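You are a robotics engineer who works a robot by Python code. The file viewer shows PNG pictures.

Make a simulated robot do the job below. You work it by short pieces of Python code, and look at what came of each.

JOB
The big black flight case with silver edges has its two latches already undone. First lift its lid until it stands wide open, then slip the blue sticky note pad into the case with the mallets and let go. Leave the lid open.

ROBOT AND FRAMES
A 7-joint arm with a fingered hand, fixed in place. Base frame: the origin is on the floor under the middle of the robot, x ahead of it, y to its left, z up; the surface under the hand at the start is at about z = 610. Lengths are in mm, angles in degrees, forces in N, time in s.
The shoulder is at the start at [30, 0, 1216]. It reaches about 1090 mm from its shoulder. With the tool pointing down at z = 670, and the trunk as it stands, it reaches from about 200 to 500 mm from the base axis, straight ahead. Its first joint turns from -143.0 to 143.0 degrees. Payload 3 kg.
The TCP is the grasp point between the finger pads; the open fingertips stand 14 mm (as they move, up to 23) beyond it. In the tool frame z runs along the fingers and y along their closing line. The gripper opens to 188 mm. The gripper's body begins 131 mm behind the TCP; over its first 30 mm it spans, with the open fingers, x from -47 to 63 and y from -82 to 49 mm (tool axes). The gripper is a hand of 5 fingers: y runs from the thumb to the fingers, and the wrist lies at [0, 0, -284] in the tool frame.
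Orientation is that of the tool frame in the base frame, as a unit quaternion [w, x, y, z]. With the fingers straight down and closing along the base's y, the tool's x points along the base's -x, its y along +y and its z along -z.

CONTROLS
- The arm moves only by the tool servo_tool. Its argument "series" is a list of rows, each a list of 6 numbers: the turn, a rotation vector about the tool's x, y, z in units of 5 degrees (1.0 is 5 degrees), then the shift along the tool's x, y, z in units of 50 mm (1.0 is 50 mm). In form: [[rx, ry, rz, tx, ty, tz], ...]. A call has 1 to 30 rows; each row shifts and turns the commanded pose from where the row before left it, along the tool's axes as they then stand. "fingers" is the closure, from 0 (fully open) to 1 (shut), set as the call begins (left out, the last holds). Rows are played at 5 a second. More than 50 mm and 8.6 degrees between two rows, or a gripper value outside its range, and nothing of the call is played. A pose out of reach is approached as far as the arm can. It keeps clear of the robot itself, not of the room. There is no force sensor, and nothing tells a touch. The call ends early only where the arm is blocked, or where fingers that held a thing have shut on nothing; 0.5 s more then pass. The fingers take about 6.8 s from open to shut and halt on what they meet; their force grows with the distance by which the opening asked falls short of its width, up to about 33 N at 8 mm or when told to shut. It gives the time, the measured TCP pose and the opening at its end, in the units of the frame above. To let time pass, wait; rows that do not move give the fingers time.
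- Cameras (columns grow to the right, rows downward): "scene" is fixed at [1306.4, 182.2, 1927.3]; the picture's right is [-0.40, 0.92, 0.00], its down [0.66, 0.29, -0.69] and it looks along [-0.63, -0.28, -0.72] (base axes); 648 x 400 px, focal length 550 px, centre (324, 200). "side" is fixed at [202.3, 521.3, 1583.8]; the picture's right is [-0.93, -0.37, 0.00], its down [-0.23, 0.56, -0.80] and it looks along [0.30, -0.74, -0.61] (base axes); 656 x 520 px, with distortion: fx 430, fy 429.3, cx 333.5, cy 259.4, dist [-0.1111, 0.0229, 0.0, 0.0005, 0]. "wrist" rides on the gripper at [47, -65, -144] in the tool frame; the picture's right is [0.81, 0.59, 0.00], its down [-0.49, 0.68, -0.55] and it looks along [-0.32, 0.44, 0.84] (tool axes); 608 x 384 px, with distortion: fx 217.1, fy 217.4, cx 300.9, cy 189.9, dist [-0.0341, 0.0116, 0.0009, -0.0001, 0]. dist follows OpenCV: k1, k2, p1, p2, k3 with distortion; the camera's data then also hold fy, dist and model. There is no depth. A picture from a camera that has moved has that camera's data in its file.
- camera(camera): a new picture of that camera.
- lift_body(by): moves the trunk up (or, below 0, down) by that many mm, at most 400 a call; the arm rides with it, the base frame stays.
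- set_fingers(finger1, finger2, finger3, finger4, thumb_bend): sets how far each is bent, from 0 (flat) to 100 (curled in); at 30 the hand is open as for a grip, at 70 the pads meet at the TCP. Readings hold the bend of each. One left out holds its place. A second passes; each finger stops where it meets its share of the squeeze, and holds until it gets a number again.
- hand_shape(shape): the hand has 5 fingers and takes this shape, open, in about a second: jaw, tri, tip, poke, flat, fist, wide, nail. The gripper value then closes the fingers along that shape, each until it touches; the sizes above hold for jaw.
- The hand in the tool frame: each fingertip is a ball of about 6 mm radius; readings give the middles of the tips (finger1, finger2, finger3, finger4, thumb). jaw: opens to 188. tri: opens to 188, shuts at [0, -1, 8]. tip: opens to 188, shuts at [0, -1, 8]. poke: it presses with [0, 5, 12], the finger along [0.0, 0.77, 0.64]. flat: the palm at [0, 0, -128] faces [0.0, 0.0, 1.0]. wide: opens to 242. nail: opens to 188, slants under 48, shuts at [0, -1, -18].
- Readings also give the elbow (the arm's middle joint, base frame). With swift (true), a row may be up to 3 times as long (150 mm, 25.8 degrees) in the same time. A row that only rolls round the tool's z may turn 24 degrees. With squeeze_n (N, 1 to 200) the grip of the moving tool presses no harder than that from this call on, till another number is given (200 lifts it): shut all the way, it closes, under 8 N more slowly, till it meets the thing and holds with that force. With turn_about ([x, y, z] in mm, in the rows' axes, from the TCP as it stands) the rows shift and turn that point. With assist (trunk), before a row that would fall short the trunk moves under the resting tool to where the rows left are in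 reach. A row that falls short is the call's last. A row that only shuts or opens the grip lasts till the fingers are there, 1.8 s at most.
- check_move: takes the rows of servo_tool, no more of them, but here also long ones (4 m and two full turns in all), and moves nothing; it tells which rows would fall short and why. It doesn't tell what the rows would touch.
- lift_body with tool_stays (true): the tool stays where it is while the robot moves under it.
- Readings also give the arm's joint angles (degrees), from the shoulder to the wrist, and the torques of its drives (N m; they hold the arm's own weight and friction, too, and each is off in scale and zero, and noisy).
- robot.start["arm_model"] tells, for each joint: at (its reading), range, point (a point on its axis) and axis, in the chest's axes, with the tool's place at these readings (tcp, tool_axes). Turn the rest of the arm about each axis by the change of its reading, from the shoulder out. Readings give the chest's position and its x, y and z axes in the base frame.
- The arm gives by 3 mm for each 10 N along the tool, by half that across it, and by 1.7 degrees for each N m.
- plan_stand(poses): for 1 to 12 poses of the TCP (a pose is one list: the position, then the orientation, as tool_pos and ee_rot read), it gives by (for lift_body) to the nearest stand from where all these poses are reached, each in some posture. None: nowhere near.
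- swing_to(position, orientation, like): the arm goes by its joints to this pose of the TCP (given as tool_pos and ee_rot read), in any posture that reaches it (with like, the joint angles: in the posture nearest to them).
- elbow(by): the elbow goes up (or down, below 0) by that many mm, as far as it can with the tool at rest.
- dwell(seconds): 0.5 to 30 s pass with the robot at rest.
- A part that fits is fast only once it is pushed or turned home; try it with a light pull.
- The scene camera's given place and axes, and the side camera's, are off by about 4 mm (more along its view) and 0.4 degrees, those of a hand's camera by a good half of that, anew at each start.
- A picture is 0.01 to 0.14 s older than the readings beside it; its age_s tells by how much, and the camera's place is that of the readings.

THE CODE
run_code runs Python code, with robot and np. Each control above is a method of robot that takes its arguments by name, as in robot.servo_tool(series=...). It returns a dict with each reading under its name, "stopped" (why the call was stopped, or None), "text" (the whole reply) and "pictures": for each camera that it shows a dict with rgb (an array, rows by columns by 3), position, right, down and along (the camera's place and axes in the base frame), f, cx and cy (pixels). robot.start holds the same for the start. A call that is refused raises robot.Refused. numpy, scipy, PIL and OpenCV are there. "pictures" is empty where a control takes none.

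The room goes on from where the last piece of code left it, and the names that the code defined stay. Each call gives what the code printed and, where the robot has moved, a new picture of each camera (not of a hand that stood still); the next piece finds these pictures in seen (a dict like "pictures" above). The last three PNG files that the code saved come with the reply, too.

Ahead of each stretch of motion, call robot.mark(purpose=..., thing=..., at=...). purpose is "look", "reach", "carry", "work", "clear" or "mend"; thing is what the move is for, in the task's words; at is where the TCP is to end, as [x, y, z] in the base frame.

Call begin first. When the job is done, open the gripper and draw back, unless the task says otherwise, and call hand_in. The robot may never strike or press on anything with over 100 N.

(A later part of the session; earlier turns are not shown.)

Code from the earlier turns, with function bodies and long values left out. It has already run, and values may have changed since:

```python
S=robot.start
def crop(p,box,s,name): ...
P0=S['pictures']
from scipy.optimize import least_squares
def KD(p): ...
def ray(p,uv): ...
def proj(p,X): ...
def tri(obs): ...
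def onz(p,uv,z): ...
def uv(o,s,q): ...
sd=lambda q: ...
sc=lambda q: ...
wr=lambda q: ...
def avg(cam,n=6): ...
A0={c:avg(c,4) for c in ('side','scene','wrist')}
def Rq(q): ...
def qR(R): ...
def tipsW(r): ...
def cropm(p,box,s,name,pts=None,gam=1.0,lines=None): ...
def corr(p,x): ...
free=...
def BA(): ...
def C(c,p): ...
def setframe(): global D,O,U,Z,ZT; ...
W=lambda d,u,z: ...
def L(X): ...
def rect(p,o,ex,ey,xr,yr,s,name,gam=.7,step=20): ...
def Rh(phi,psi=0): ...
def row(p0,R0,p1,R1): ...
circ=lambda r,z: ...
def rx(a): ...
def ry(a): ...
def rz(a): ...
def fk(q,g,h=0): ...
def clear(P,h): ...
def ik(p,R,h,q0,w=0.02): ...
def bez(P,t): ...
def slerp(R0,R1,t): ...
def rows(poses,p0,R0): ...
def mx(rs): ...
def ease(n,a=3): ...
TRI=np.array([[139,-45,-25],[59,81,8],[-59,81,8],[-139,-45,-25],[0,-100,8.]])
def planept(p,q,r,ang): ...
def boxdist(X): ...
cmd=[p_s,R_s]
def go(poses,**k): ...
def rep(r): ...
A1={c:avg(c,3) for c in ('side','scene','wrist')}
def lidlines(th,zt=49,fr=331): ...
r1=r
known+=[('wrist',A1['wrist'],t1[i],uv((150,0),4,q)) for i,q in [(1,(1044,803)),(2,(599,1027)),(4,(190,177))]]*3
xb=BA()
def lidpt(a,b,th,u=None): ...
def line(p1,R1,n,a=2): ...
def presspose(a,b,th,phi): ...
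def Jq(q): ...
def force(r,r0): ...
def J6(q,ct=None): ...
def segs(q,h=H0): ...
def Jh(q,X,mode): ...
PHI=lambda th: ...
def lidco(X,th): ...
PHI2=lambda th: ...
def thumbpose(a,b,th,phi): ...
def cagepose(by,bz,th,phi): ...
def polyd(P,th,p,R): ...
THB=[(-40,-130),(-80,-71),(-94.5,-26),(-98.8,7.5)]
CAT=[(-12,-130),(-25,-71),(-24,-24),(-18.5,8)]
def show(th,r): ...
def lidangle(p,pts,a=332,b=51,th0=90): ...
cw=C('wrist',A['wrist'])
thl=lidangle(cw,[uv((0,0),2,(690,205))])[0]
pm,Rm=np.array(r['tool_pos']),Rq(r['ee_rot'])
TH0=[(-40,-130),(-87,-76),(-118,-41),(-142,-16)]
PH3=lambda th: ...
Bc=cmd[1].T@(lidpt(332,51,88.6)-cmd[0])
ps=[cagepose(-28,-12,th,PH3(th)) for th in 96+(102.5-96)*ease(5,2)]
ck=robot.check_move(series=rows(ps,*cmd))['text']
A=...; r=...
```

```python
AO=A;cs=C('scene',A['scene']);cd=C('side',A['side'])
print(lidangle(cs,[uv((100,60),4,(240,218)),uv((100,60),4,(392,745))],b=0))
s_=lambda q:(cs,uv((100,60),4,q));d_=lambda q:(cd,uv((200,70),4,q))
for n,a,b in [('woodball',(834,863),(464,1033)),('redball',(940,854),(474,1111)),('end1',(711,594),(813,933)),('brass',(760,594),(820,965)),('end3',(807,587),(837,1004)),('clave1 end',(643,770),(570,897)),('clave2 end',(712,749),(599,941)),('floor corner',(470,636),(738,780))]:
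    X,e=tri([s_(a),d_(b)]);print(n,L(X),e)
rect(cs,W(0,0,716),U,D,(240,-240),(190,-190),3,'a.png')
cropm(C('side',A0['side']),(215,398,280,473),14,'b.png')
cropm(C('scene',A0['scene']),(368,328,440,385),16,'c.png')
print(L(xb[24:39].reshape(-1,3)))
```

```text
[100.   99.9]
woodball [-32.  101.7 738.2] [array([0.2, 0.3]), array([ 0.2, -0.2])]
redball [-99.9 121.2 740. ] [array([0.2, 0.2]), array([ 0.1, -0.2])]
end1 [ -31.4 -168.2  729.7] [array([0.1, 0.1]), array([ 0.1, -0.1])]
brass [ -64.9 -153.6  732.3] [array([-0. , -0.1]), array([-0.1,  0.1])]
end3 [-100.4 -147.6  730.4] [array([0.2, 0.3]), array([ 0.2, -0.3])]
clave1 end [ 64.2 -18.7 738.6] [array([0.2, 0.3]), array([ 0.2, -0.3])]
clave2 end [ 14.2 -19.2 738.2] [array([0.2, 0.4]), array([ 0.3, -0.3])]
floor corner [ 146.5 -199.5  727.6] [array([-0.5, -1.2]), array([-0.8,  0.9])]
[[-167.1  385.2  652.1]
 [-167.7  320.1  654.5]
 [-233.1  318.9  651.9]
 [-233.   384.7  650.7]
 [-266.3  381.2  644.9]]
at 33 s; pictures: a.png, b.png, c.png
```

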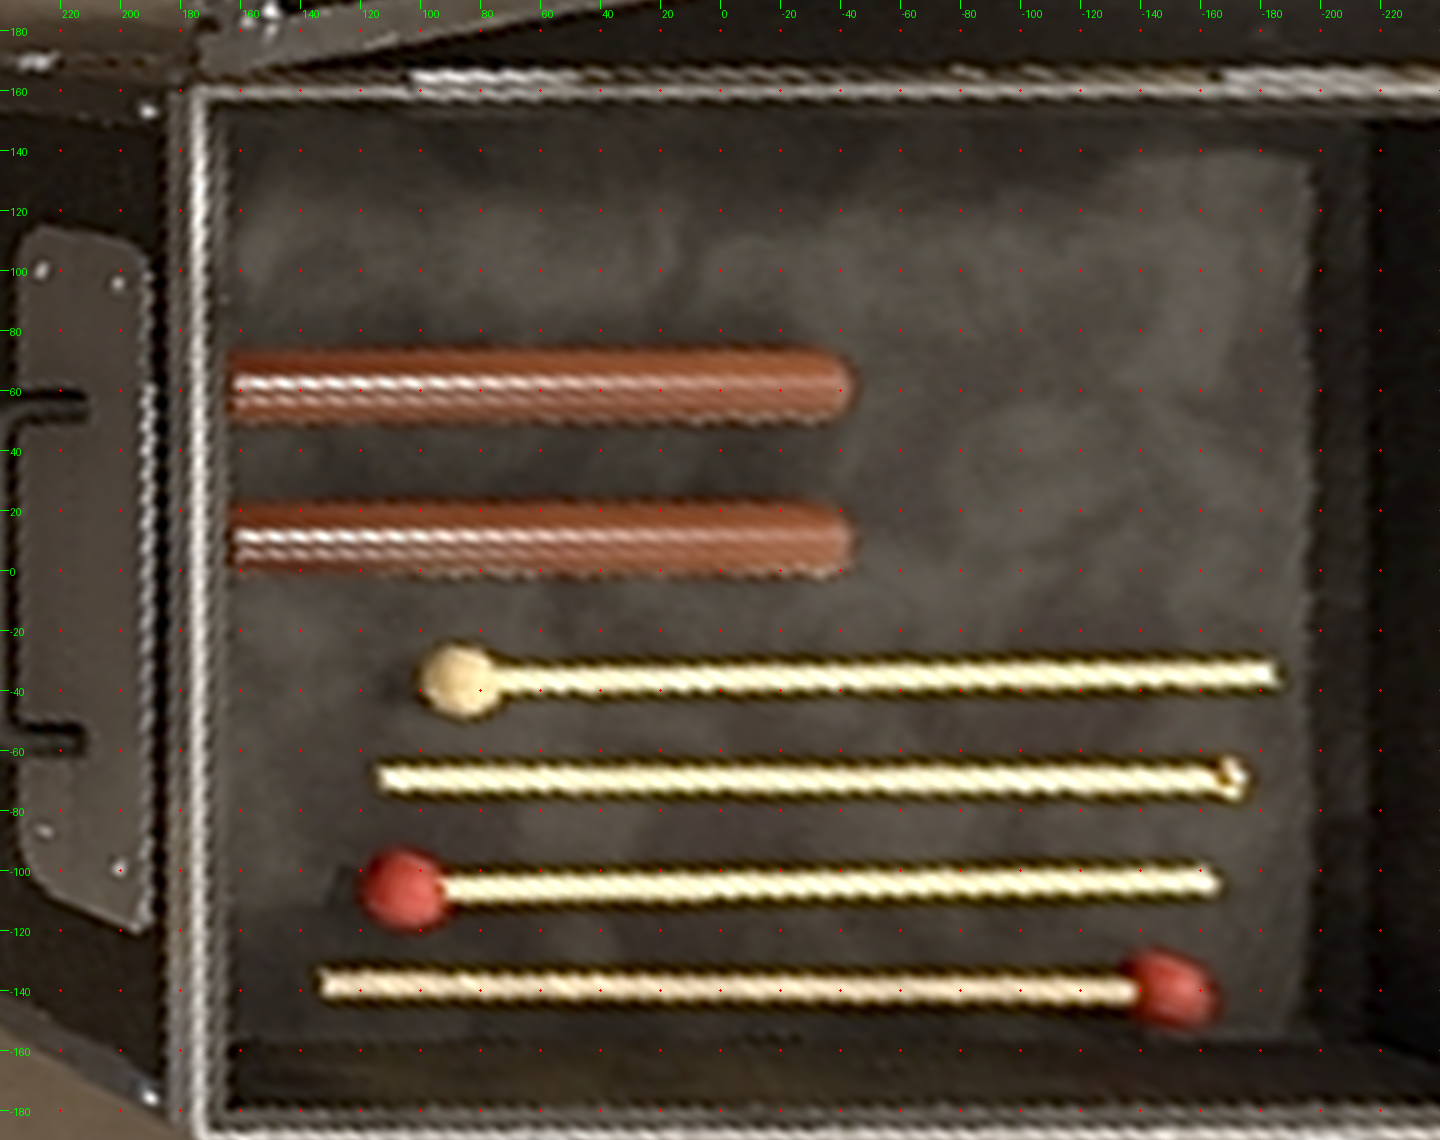

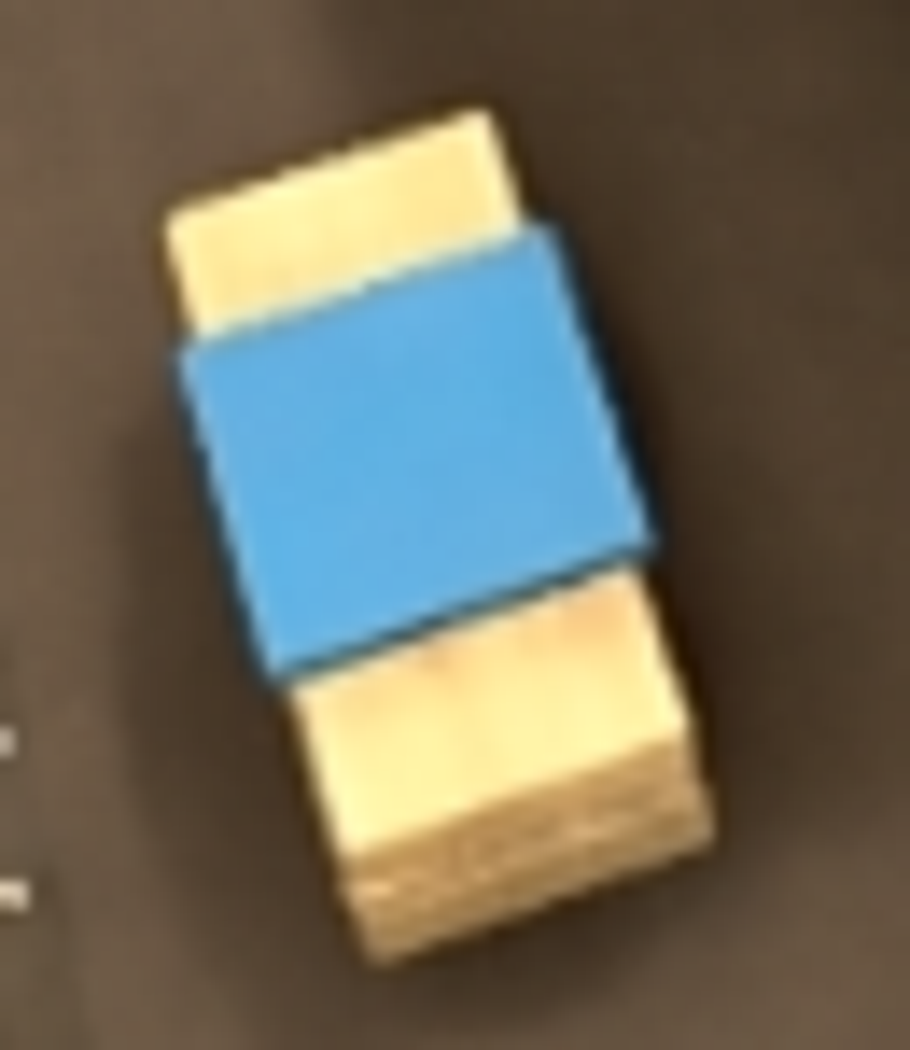

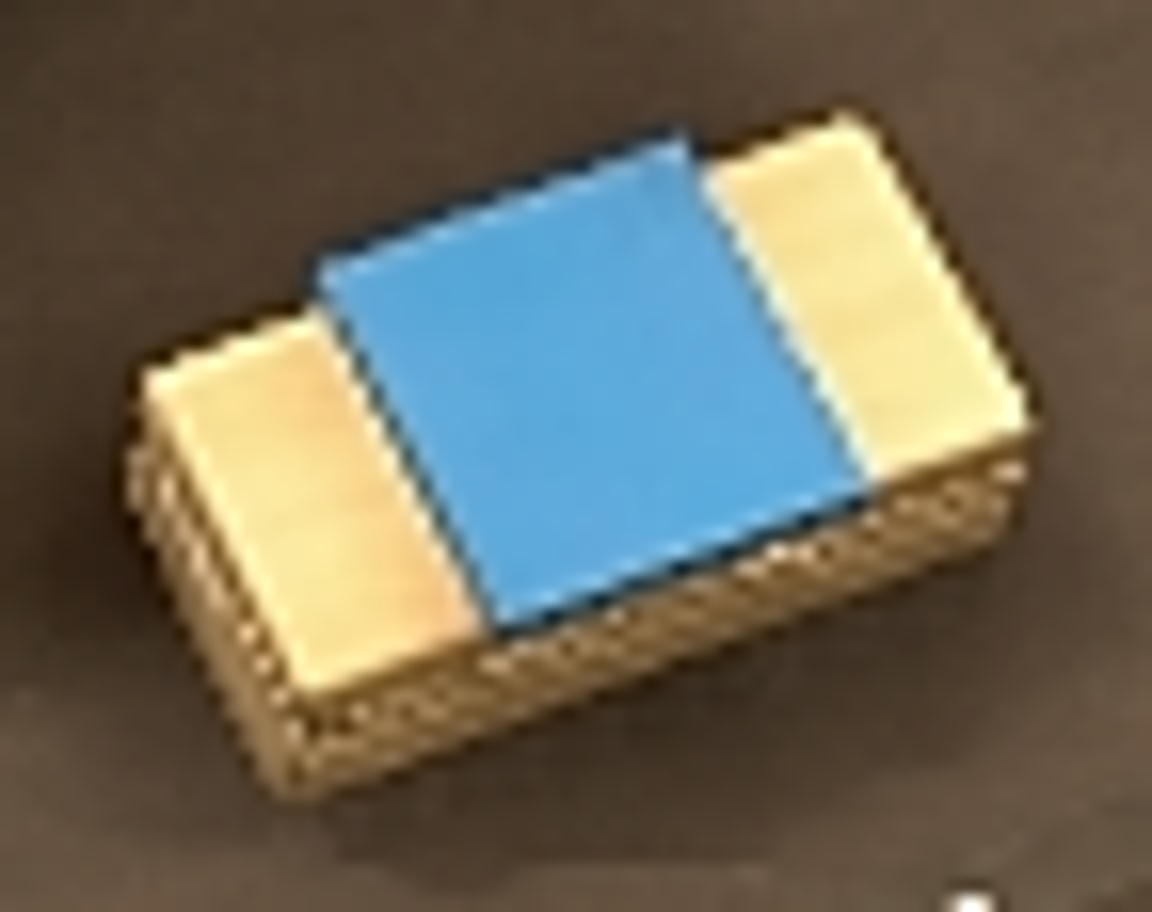

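```python
p0,R0=cmd
pw=p0-62*D+68*Z
wd=[(p0+(pw-p0)*t+5*np.sin(np.pi*t)*Z,R0) for t in (0.15,0.42,0.75,1)]
print([(polyd(TH0,100,p,R),polyd(CAT,100,p,R)) for p,R in wd])
pa=W(-200.2,356,840);Ra=Rh(90,-90)
phi0=PH3(102.5)
tr=[(bez([pw,pw-150*D+20*U+10*Z,pa+40*D-40*U+130*Z,pa],t),Rh(phi0+(90-phi0)*t,-90*t)) for t in ease(21,3)]
def liddist(X,th=100):
    ab=lidco(X,th);u=L(X)[...,1]
    return np.linalg.norm(np.maximum(0,np.stack([np.abs(ab[...,0]-166)-180,np.abs(ab[...,1]-25)-26,np.abs(u)-220],-1)),axis=-1)
print(min(liddist(p+TRI@R.T).min() for p,R in tr),min(L(p+TRI@R.T)[:,2].min() for p,R in tr))
rs=rows(wd+tr,*cmd);print(mx(rs));ck=robot.check_move(series=rs)['text'];print(ck)
print(robot.plan_stand(poses=[list(map(float,W(-200,356,660)))+qR(Ra),list(map(float,W(50,-100,742)))+qR(Rh(90,-45))])['text'])
if ck.startswith('every') and mx(rs)[0]<8.6 and mx(rs)[1]<50:
    robot.mark(purpose='clear',thing='lid of the flight case',at=[float(v) for v in pw])
    r=go(wd)
    robot.mark(purpose='reach',thing='blue sticky note pad',at=[float(v) for v in W(-200.2,356,663)])
    r=go(tr,fingers=0.46)
```

```text
[(np.float64(22.9), np.float64(8.2)), (np.float64(37.5), np.float64(16.9)), (np.float64(56.3), np.float64(33.7)), (np.float64(71.0), np.float64(44.2))]
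37.385214027401965 832.0
(np.float64(5.343528880902744), np.float64(42.61322436888307))
every row is in reach
fingertips at the last pose, as now bent (base frame): [[659.0, 67.0, 832.0], [586.0, -4.0, 832.0], [503.0, 80.0, 832.0], [574.0, 151.0, 832.0], [702.0, 195.0, 857.0]]
by: -100.0
stopped None t 34.4 tcp [ 698.6 -450.9 1179.9] err(d,u,z) [ 0.8 -0.6 -1.5] rot [-0.1 -0.   0. ]
 q [55.5, 21.2, -19.7, 10.4, -14.1, 9.5, 42.1] tau [0.37, -16.35, 2.23, -3.67, -0.22, -0.89, -0.11] chest [1.1, -1.1, 1301.4]
 tips [[60.3, -19.0, 8.4], [59.1, 80.6, 7.8], [-59.1, 80.8, 8.1], [-58.4, -19.2, 7.7], [-0.5, -141.2, -17.5]] [46.0, 30.0, 30.0, 46.0, 13.0] 122.2
 tipsL [[249.6, 98.7, 1160.3], [317.0, 97.5, 1233.6], [317.3, -20.7, 1233.6], [248.9, -20.0, 1160.6], [147.4, 38.0, 1088.4]]
stopped None t 39.1 tcp [601.5  96.3 839.4] err(d,u,z) [-0.  -0.7 -0.6] rot [ 0.1 -0.  -0.2]
 q [9.9, 32.4, -13.2, 6.7, -3.7, 19.0, 153.4] tau [0.73, -14.76, -1.26, -3.37, -0.01, 0.04, -0.08] chest [0.1, -1.0, 1299.6]
 tips [[138.8, -45.5, -19.5], [32.9, 46.4, 7.7], [-32.7, 45.6, 7.5], [-138.1, -44.7, -19.0], [-0.1, -56.8, 8.1]] [0.0, 49.0, 49.0, 0.0, 48.0] 101.2
 tipsL [[-61.6, 401.1, 858.9], [-167.2, 309.0, 831.6], [-232.8, 309.6, 831.8], [-338.5, 399.6, 858.6], [-200.5, 412.1, 831.4]]
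at 39 s; pictures: scene, wrist, side
```

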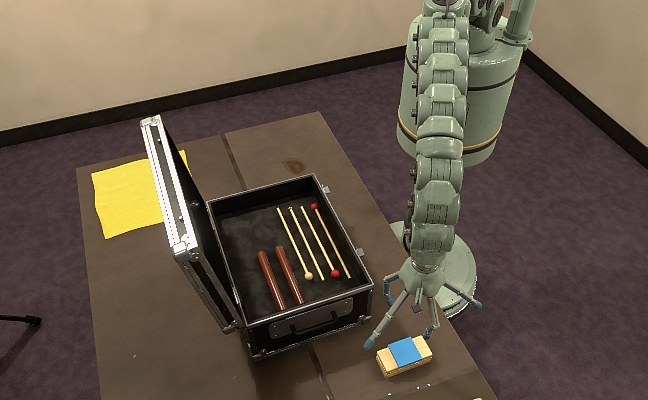

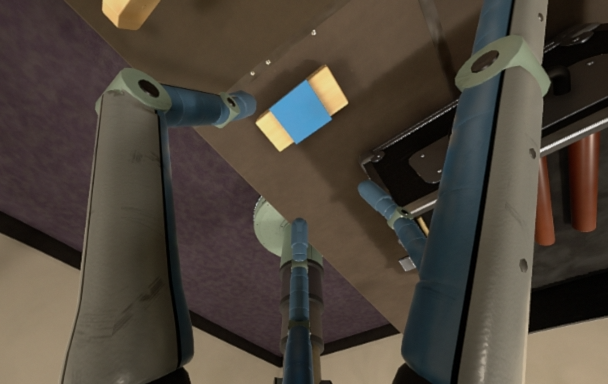

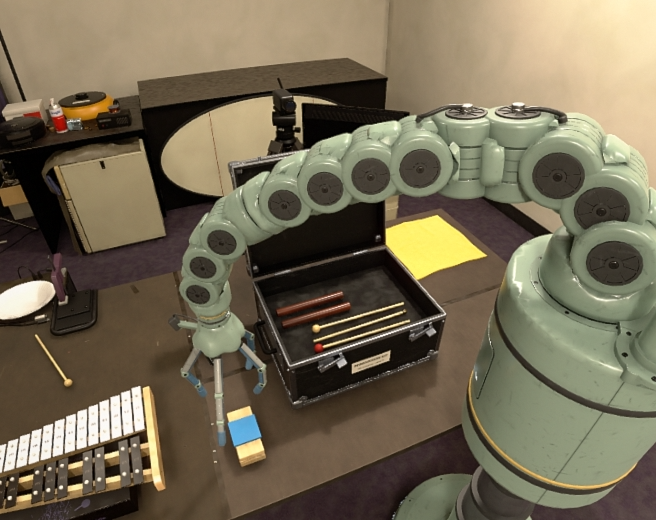

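```python
rA=r;AA={c:avg(c,3) for c in ('side','scene','wrist')}
r=robot.lift_body(by=-152);cmd[0]=cmd[0]-152*Z;rep(r)
rB=r;AB={c:avg(c,3) for c in ('side','scene','wrist')}
PADC=xb[24:36].reshape(-1,3)
cropm(C('wrist',AA['wrist']),(245,55,365,165),9,'a.png',PADC)
cropm(C('wrist',AB['wrist']),(205,55,405,255),6,'b.png',np.vstack([PADC,tipsW(r)]))
cropm(C('scene',AB['scene']),(355,290,475,390),10,'c.png',np.vstack([PADC,tipsW(r)]))
```

```text
stopped None t 41.5 tcp [601.6  96.2 687.8] err(d,u,z) [ 0.1 -0.7 -0.2] rot [ 0.1 -0.  -0.3]
 q [7.7, 32.5, -11.7, 6.9, -3.4, 18.6, 152.5] tau [0.62, -14.87, -1.09, -3.2, 0.06, 0.01, -0.11] chest [1.0, -0.1, 1153.5]
 tips [[138.8, -45.5, -19.5], [32.9, 46.4, 7.7], [-32.7, 45.6, 7.5], [-138.1, -44.7, -19.0], [-0.1, -56.8, 8.1]] [0.0, 49.0, 49.0, 0.0, 48.0] 101.2
 tipsL [[-61.5, 401.3, 707.3], [-167.0, 309.0, 680.0], [-232.6, 309.5, 680.2], [-338.4, 399.3, 707.0], [-200.5, 412.1, 679.8]]
at 42 s; pictures: scene, wrist, side, a.png, b.png, c.png
```

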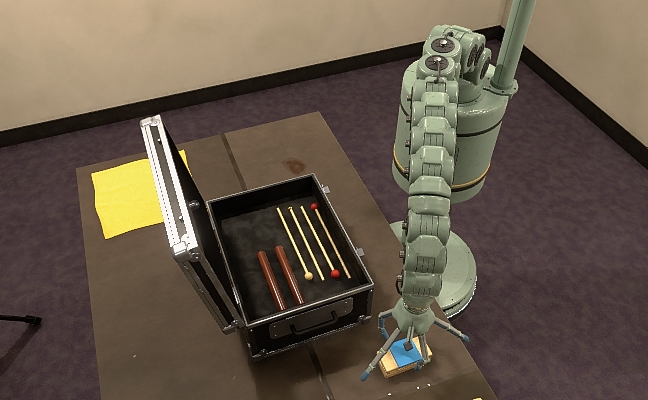

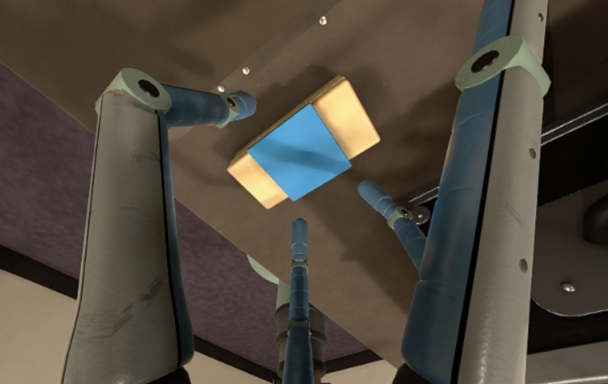

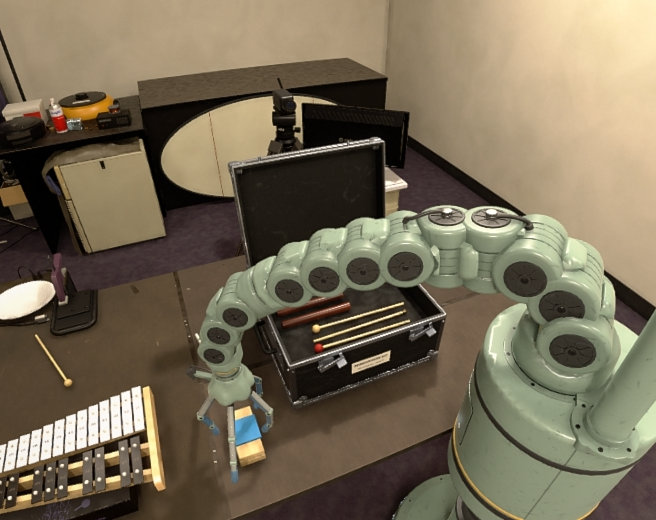

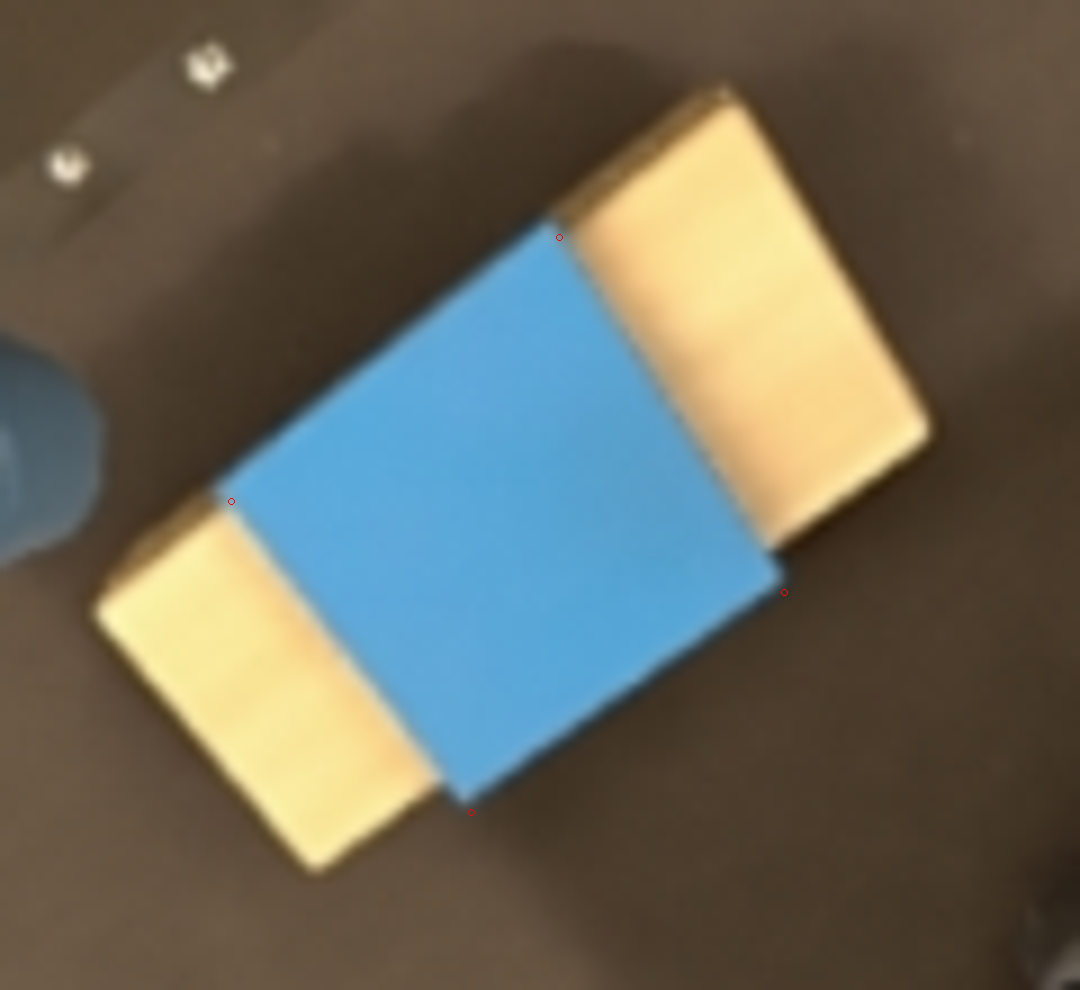

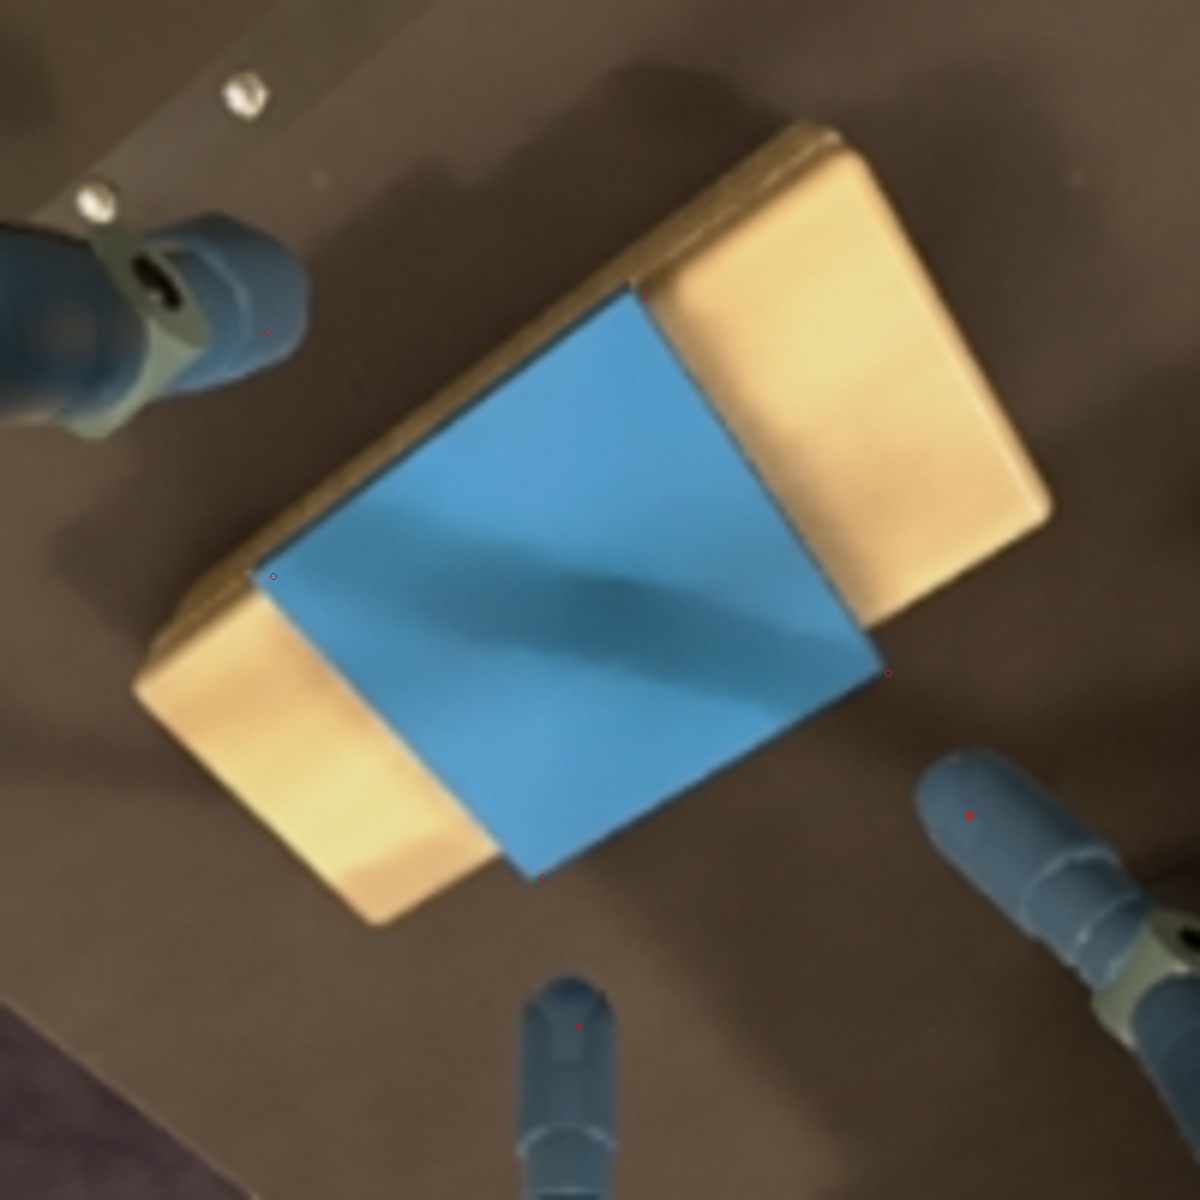

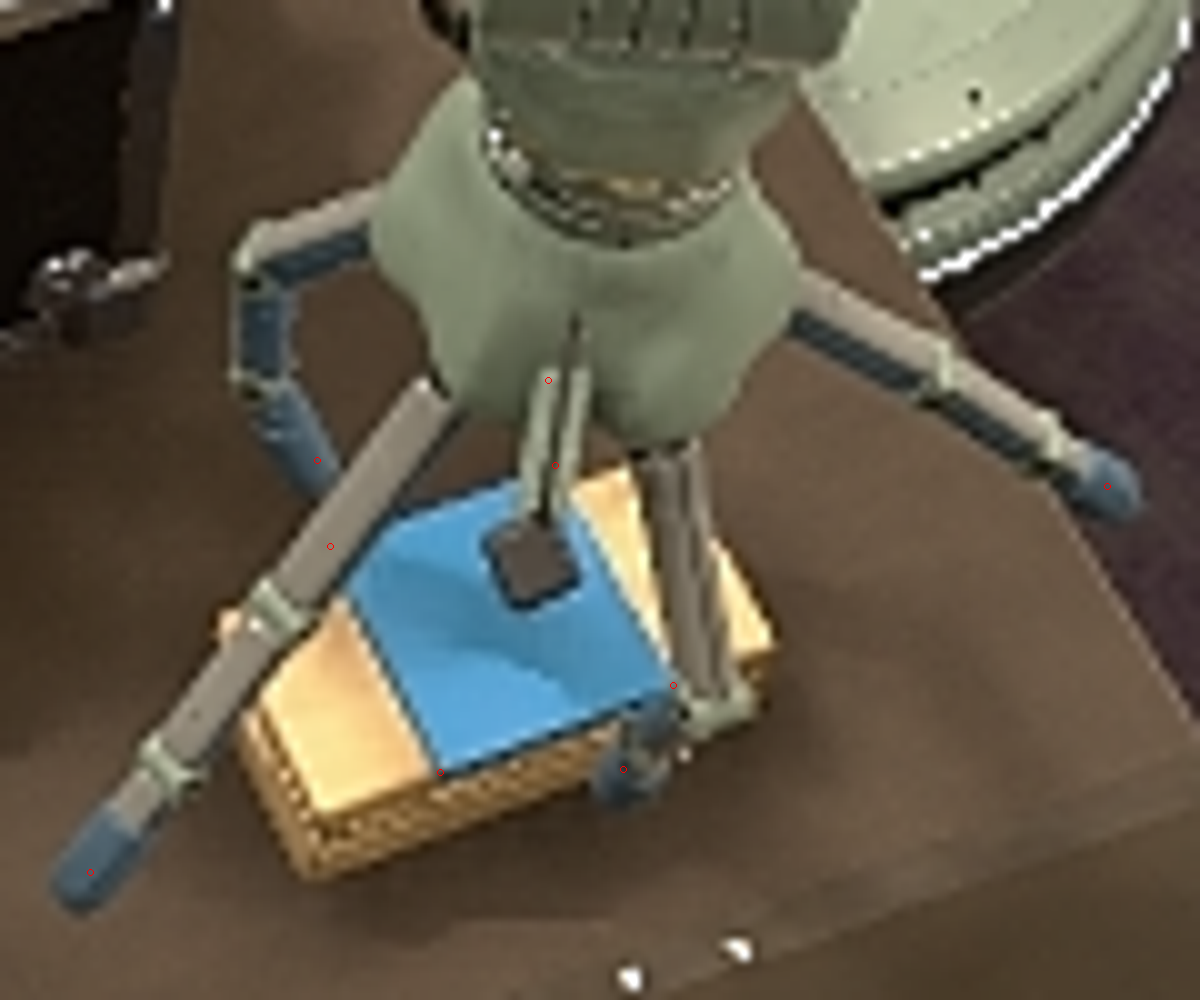

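```python
cropm(C('side',AB['side']),(190,380,290,490),11,'a.png',np.vstack([PADC,tipsW(r)]),gam=.8)
cropm(C('wrist',AB['wrist']),(280,65,360,135),16,'b.png',gam=.8)
cropm(C('side',AA['side']),(175,350,275,460),11,'c.png',tipsW(rA),gam=.8)
for rr,A_ in ((rA,AA),(rB,AB),(r1,A1),(S,P0)):
    print(Rq(rr['ee_rot']).T@(A_['wrist']['position']-np.array(rr['tool_pos'])),rr['ee_rot'])
```

```text
[  48.4  -66.3 -145.8] [-0.001, 0.924, -0.383, 0.0]
[  47.8  -65.8 -145.3] [-0.001, 0.924, -0.382, 0.0]
[  46.5  -63.3 -145.7] [0.413, 0.828, 0.34, 0.169]
[  45.6  -65.6 -146.4] [0.0, 0.0, 1.0, 0.0]
at 42 s; pictures: a.png, b.png, c.png
```

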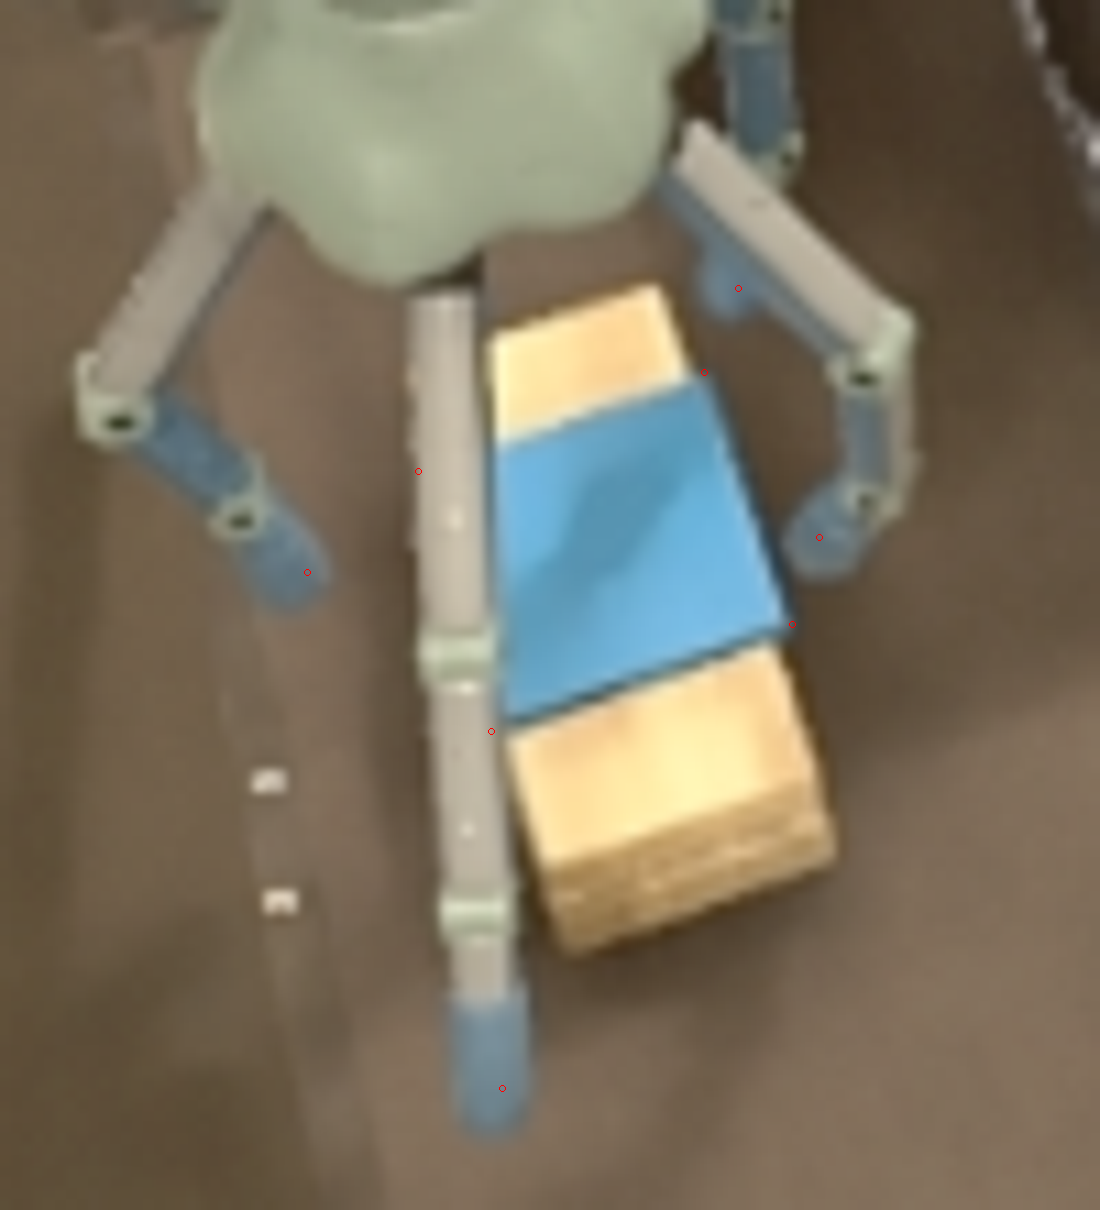

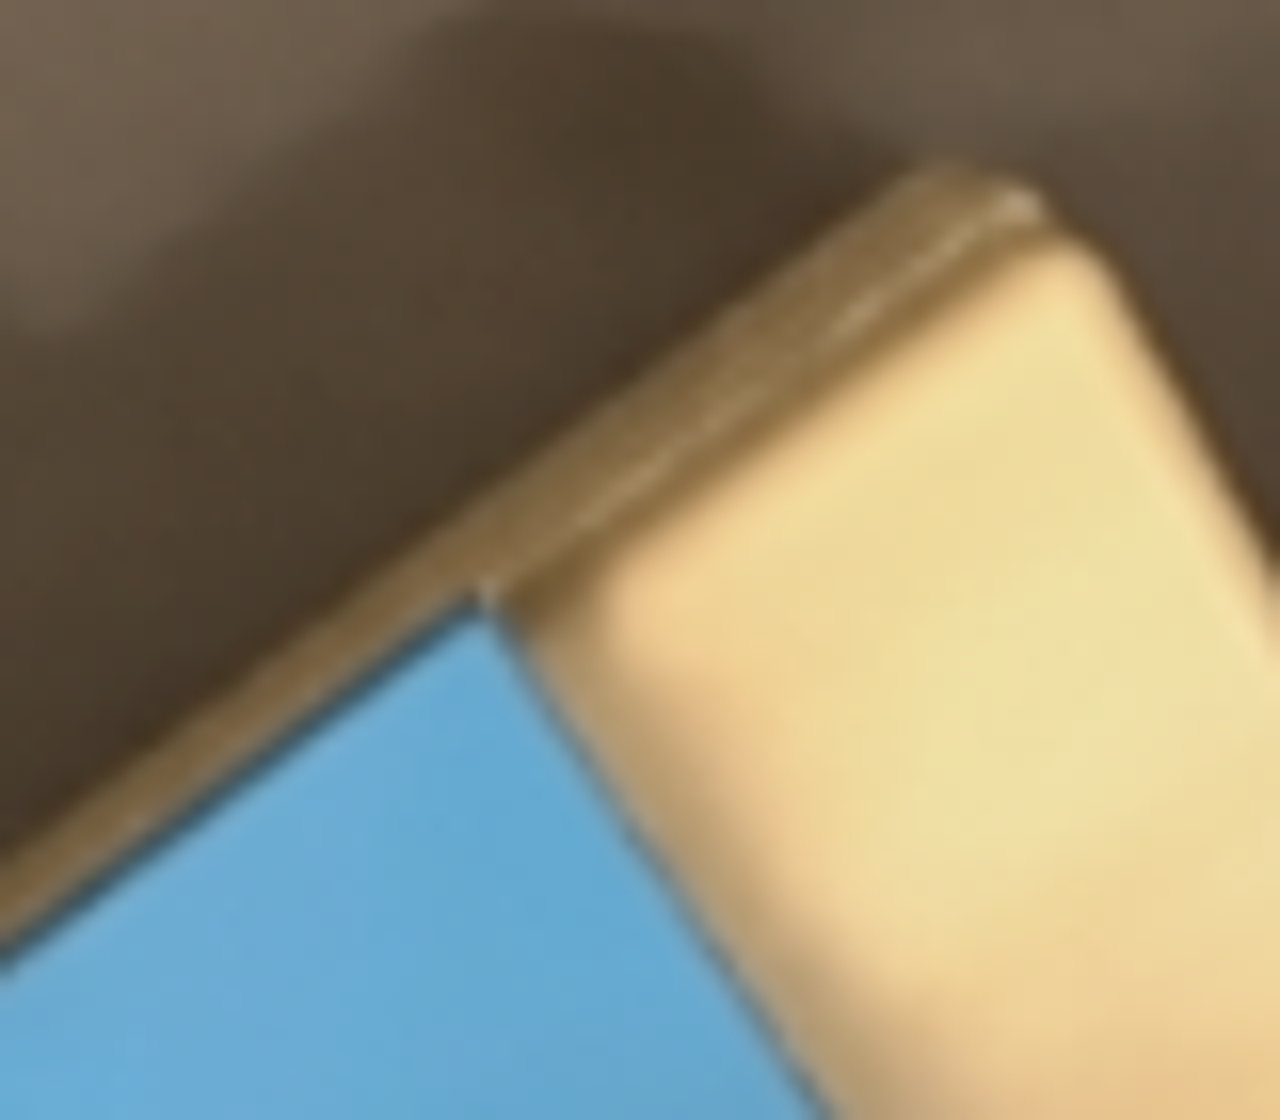

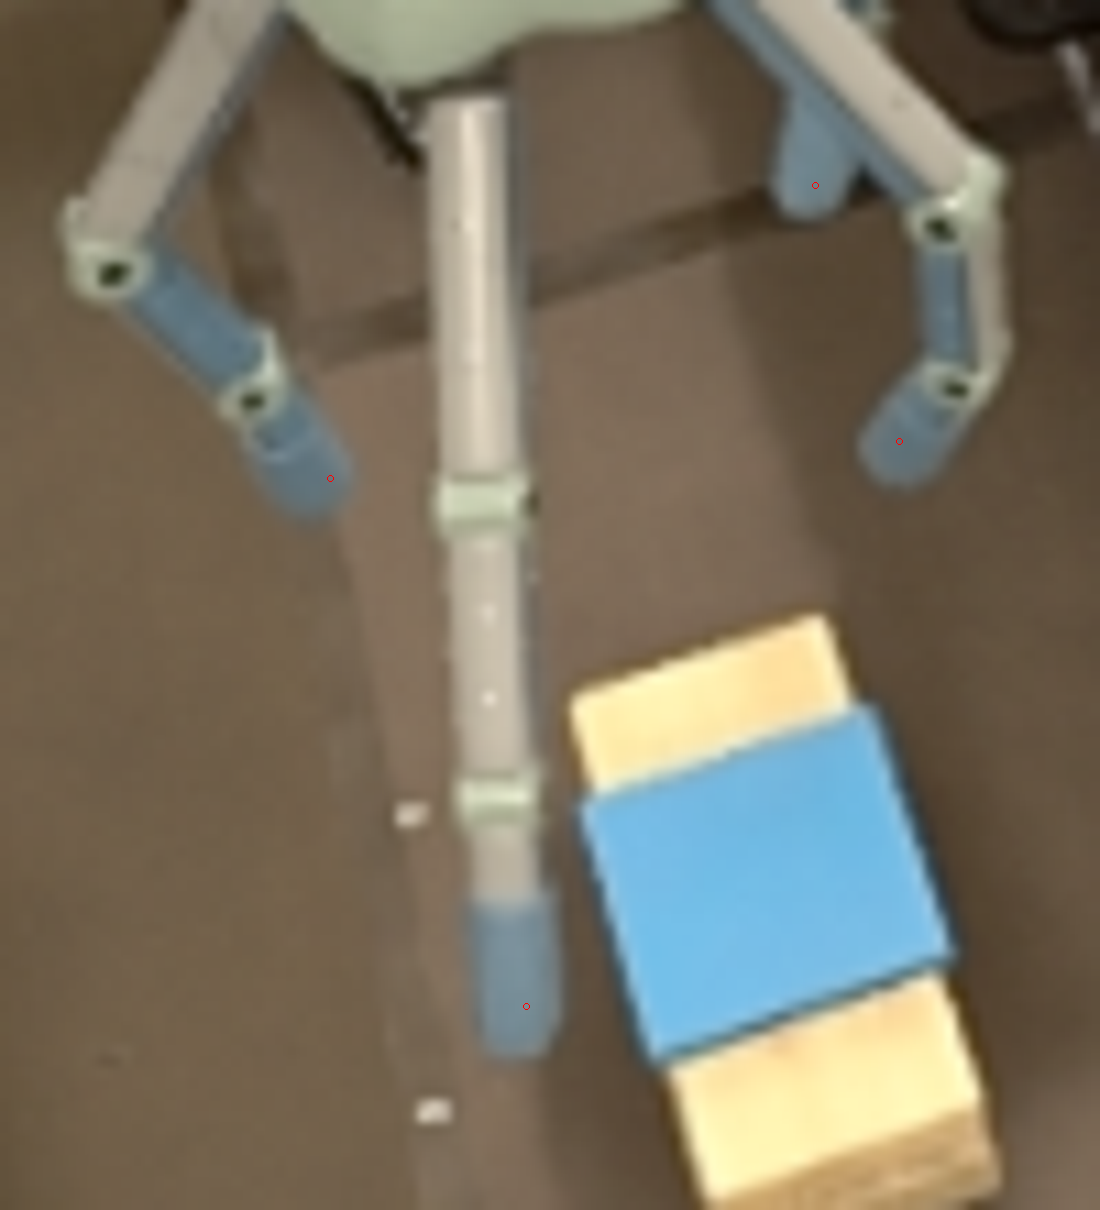

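```python
wB=lambda q:('wrist',AB['wrist'],uv((205,55),6,q));wA=lambda q:('wrist',AA['wrist'],uv((245,55),9,q))
s0=lambda q:('side',A0['side'],uv((215,398),14,q));c0=lambda q:('scene',A0['scene'],uv((368,328),16,q))
sB=lambda q:('side',AB['side'],uv((190,380),11,q));cB=lambda q:('scene',AB['scene'],uv((355,290),10,q))
F2=[[wB((629,287)),wA((550,219)),s0((178,348)),c0((503,628))],
    [wB((885,665)),wA((786,578)),s0((548,222)),c0((316,266))],
    [wB((531,882)),wA((464,806)),s0((654,540)),c0((683,134))],
    [wB((253,579)),wA((218,493)),s0((272,677)),c0((868,486))],
    [wB((853,148)),wA((733,97)),s0((162,215)),c0((302,697))],
    [wB((1056,512)),wA((935,432)),s0((486,105)),c0((140,375))],
    [wB((376,930)),wA((316,877)),s0((693,722)),c0((853,113))],
    [wB((130,688)),wA((92,610)),s0((345,857)),c0((1037,420))],
    [wB((245,94)),wA((208,66)),sB((268,781)),cB((630,978))],
    [wB((96,202)),wA((67,165)),sB((280,902)),cB((738,949))]]
for f in F2: print(L(tri([(C(c,p),q) for c,p,q in f[:2]])[0]),L(tri([(p,q) for c,p,q in f[:2]])[0]),L(tri([(C(c,p),q) for c,p,q in f[2:]])[0]),L(tri([(C(c,p),q) for c,p,q in f])[0]))
for z in (648,650,652,654,656,658):
    out=[]
    for k in range(4):
        Q=np.array([onz(C(f[k][0],f[k][1]),f[k][2],z) for f in F2[:4]]);out.append(np.linalg.norm(Q-np.roll(Q,1,0),axis=1).mean())
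    print(z,np.round(out,2).tolist())
xb_old=xb.copy();free_old=free;known_old=list(known)
free=F2+free[5:]
tB=tipsW(rB);tA=tipsW(rA)
known+=[('side',AB['side'],tB[i],uv((190,380),11,q)) for i,q in [(4,(297,574)),(3,(492,1093)),(2,(820,541)),(1,(733,288))]]
known+=[('side',AA['side'],tA[i],uv((175,350),11,q)) for i,q in [(4,(316,479)),(3,(516,1011)),(2,(899,446)),(1,(810,183))]]
known+=[('scene',AB['scene'],tB[i],uv((355,290),10,q)) for i,q in [(0,(83,880)),(4,(623,773)),(3,(1110,492))]]
known+=[('wrist',AB['wrist'],tB[i],uv((205,55),6,q)) for i,q in [(1,(968,800)),(2,(568,1020)),(4,(255,310))]]*3
xb=BA();print(L(xb[24:54].reshape(-1,3)))
```

```text
[-166.6  389.5  663.9] [-166.2  391.9  671.9] [-167.6  386.1  653.6] [-167.4  387.1  653.7]
[-166.8  322.4  656. ] [-166.2  325.1  662.3] [-167.3  319.7  654. ] [-167.1  320.4  653.4]
[-232.2  322.7  658. ] [-231.6  324.6  663.4] [-233.4  319.5  653.6] [-233.6  320.2  653.8]
[-232.1  387.7  658.2] [-232.1  389.5  662.9] [-232.8  385.   651.9] [-233.4  386.1  653.2]
[-136.3  385.8  656.2] [-136.5  388.8  666.4] [-135.5  382.7  646.7] [-135.6  383.6  646.9]
[-135.4  326.   649.3] [-135.1  329.   656.1] [-135.   323.5  646.7] [-135.   324.1  646.3]
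[-264.3  325.2  649.3] [-263.8  327.   654.5] [-263.7  322.5  646.5] [-264.5  323.6  647.6]
[-263.3  384.8  651.1] [-263.3  386.4  655.9] [-265.3  381.8  646.2] [-265.3  383.1  646.8]
[-199.8  435.4  618.8] [-200.7  437.7  619.6] [-201.   434.   607.9] [-201.3  435.1  609.1]
[-228.3  438.4  616.7] [-229.1  440.5  619.4] [-229.9  437.2  608.2] [-230.1  438.1  609.4]
648 [68.77, 67.67, 66.55, 66.11]
650 [68.0, 67.26, 66.41, 66.01]
652 [67.24, 66.85, 66.26, 65.91]
654 [66.48, 66.44, 66.12, 65.81]
656 [65.71, 66.04, 65.98, 65.7]
658 [64.95, 65.63, 65.84, 65.6]
[[ 5.33  1.6  -0.52 -0.24 -0.11 -0.03]
 [ 2.64 -1.71 -6.69 -0.12 -0.24 -0.15]
 [ 1.4  -1.34  5.15 -0.35 -0.01  0.22]]
[ 491.53 -294.05  840.45  -45.12  142.24  194.9 ] [0.5  0.54 0.8  0.11 0.38 0.4 ]
[[ 646.6    95.21  654.74]
 [ 599.74   48.06  654.64]
 [ 552.5    94.87  655.3 ]
 [ 599.11  141.42  654.37]
 [ 666.25   70.26  648.51]
 [ 624.71   28.25  648.11]
 [ 533.01  119.52  649.  ]
 [ 574.55  161.66  647.68]
 [ 656.28  153.13  610.11]
 [ 638.03  175.64  610.28]
 [ 419.27 -146.06  712.39]
 [ 435.04 -107.61  786.78]]
rms 0.7268015754185965 2.13643363278388
[[-167.7  386.5  654.7]
 [-167.3  320.   654.6]
 [-233.8  319.5  655.3]
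 [-233.9  385.4  654.4]
 [-136.1  382.8  648.5]
 [-135.6  323.8  648.1]
 [-265.   323.   649. ]
 [-265.6  382.2  647.7]
 [-201.9  434.2  610.1]
 [-230.8  437.1  610.3]]
at 42 s; pictures: none, as the robot has not moved
```

```python
pg=W(-200.6,349.8,659.7)
ps=line(pg,Ra,5,2)
ck=robot.check_move(series=rows(ps,*cmd))['text'];print(ck)
robot.mark(purpose='reach',thing='blue sticky note pad',at=[float(v) for v in pg])
if ck.startswith('every'):
    r=go(ps)
    zt=L(tipsW(r))[[1,2,4],2]
    if abs(zt.mean()-651.7)<2:
        r=go([(pg,Ra)],fingers=1.0,squeeze_n=7)
PADC=xb[24:36].reshape(-1,3)
def showpad():
    A={c:avg(c,2) for c in ('side','scene','wrist')}
    cropm(C('wrist',A['wrist']),(205,55,405,255),5,'b.png',np.vstack([PADC,tipsW(r)]))
    for c,n in (('side','a.png'),('scene','c.png')):
        x,y=proj(A[c],np.array(r['tool_pos']))[0].astype(int)
        cropm(C(c,A[c]),(x-50,y-50,x+50,y+50),10,n,np.vstack([PADC,tipsW(r)]),gam=.8)
    return A
A=showpad()
```

```text
every row is in reach
fingertips at the last pose, as now bent (base frame): [[726.0, 25.0, 679.0], [587.0, 36.0, 652.0], [540.0, 83.0, 652.0], [531.0, 222.0, 679.0], [637.0, 132.0, 652.0]]
stopped None t 42.9 tcp [597.5  92.3 659.9] err(d,u,z) [ 0.4 -0.2  0.2] rot [ 0.1 -0.1 -0.3]
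 q [3.4, 33.7, -8.4, 6.6, -3.8, 17.7, 150.4] tau [0.53, -16.07, -1.55, -4.15, 0.08, 0.13, -0.06] chest [1.8, 0.1, 1155.1]
 tips [[138.8, -45.5, -19.5], [32.9, 46.4, 7.7], [-32.7, 45.6, 7.5], [-138.1, -44.7, -19.0], [-0.1, -56.8, 8.1]] [0.0, 49.0, 49.0, 0.0, 48.0] 101.2
 tipsL [[-61.6, 395.7, 679.1], [-167.1, 303.4, 652.1], [-232.7, 303.9, 652.4], [-338.5, 393.7, 679.3], [-200.6, 406.4, 651.9]]
stopped None t 45.0 tcp [597.6  92.4 660.3] err(d,u,z) [ 0.4 -0.1  0.6] rot [ 0.1 -0.  -0.2]
 q [3.4, 33.7, -8.4, 6.6, -3.8, 17.7, 150.5] tau [0.77, -15.85, -1.3, -3.59, 0.13, 0.0, -0.1] chest [1.7, 0.1, 1155.1]
 tips [[117.7, -37.1, -2.0], [23.7, 33.0, 7.1], [-23.5, 33.0, 6.6], [-116.9, -38.0, -1.3], [0.0, -40.4, 6.5]] [13.0, 55.0, 55.0, 15.0, 55.0] 70.6
 tipsL [[-82.6, 387.2, 662.3], [-176.5, 316.8, 653.1], [-223.7, 316.7, 653.7], [-317.2, 387.4, 661.8], [-200.3, 390.2, 653.9]]
at 45 s; pictures: scene, wrist, side, b.png, a.png, c.png
```

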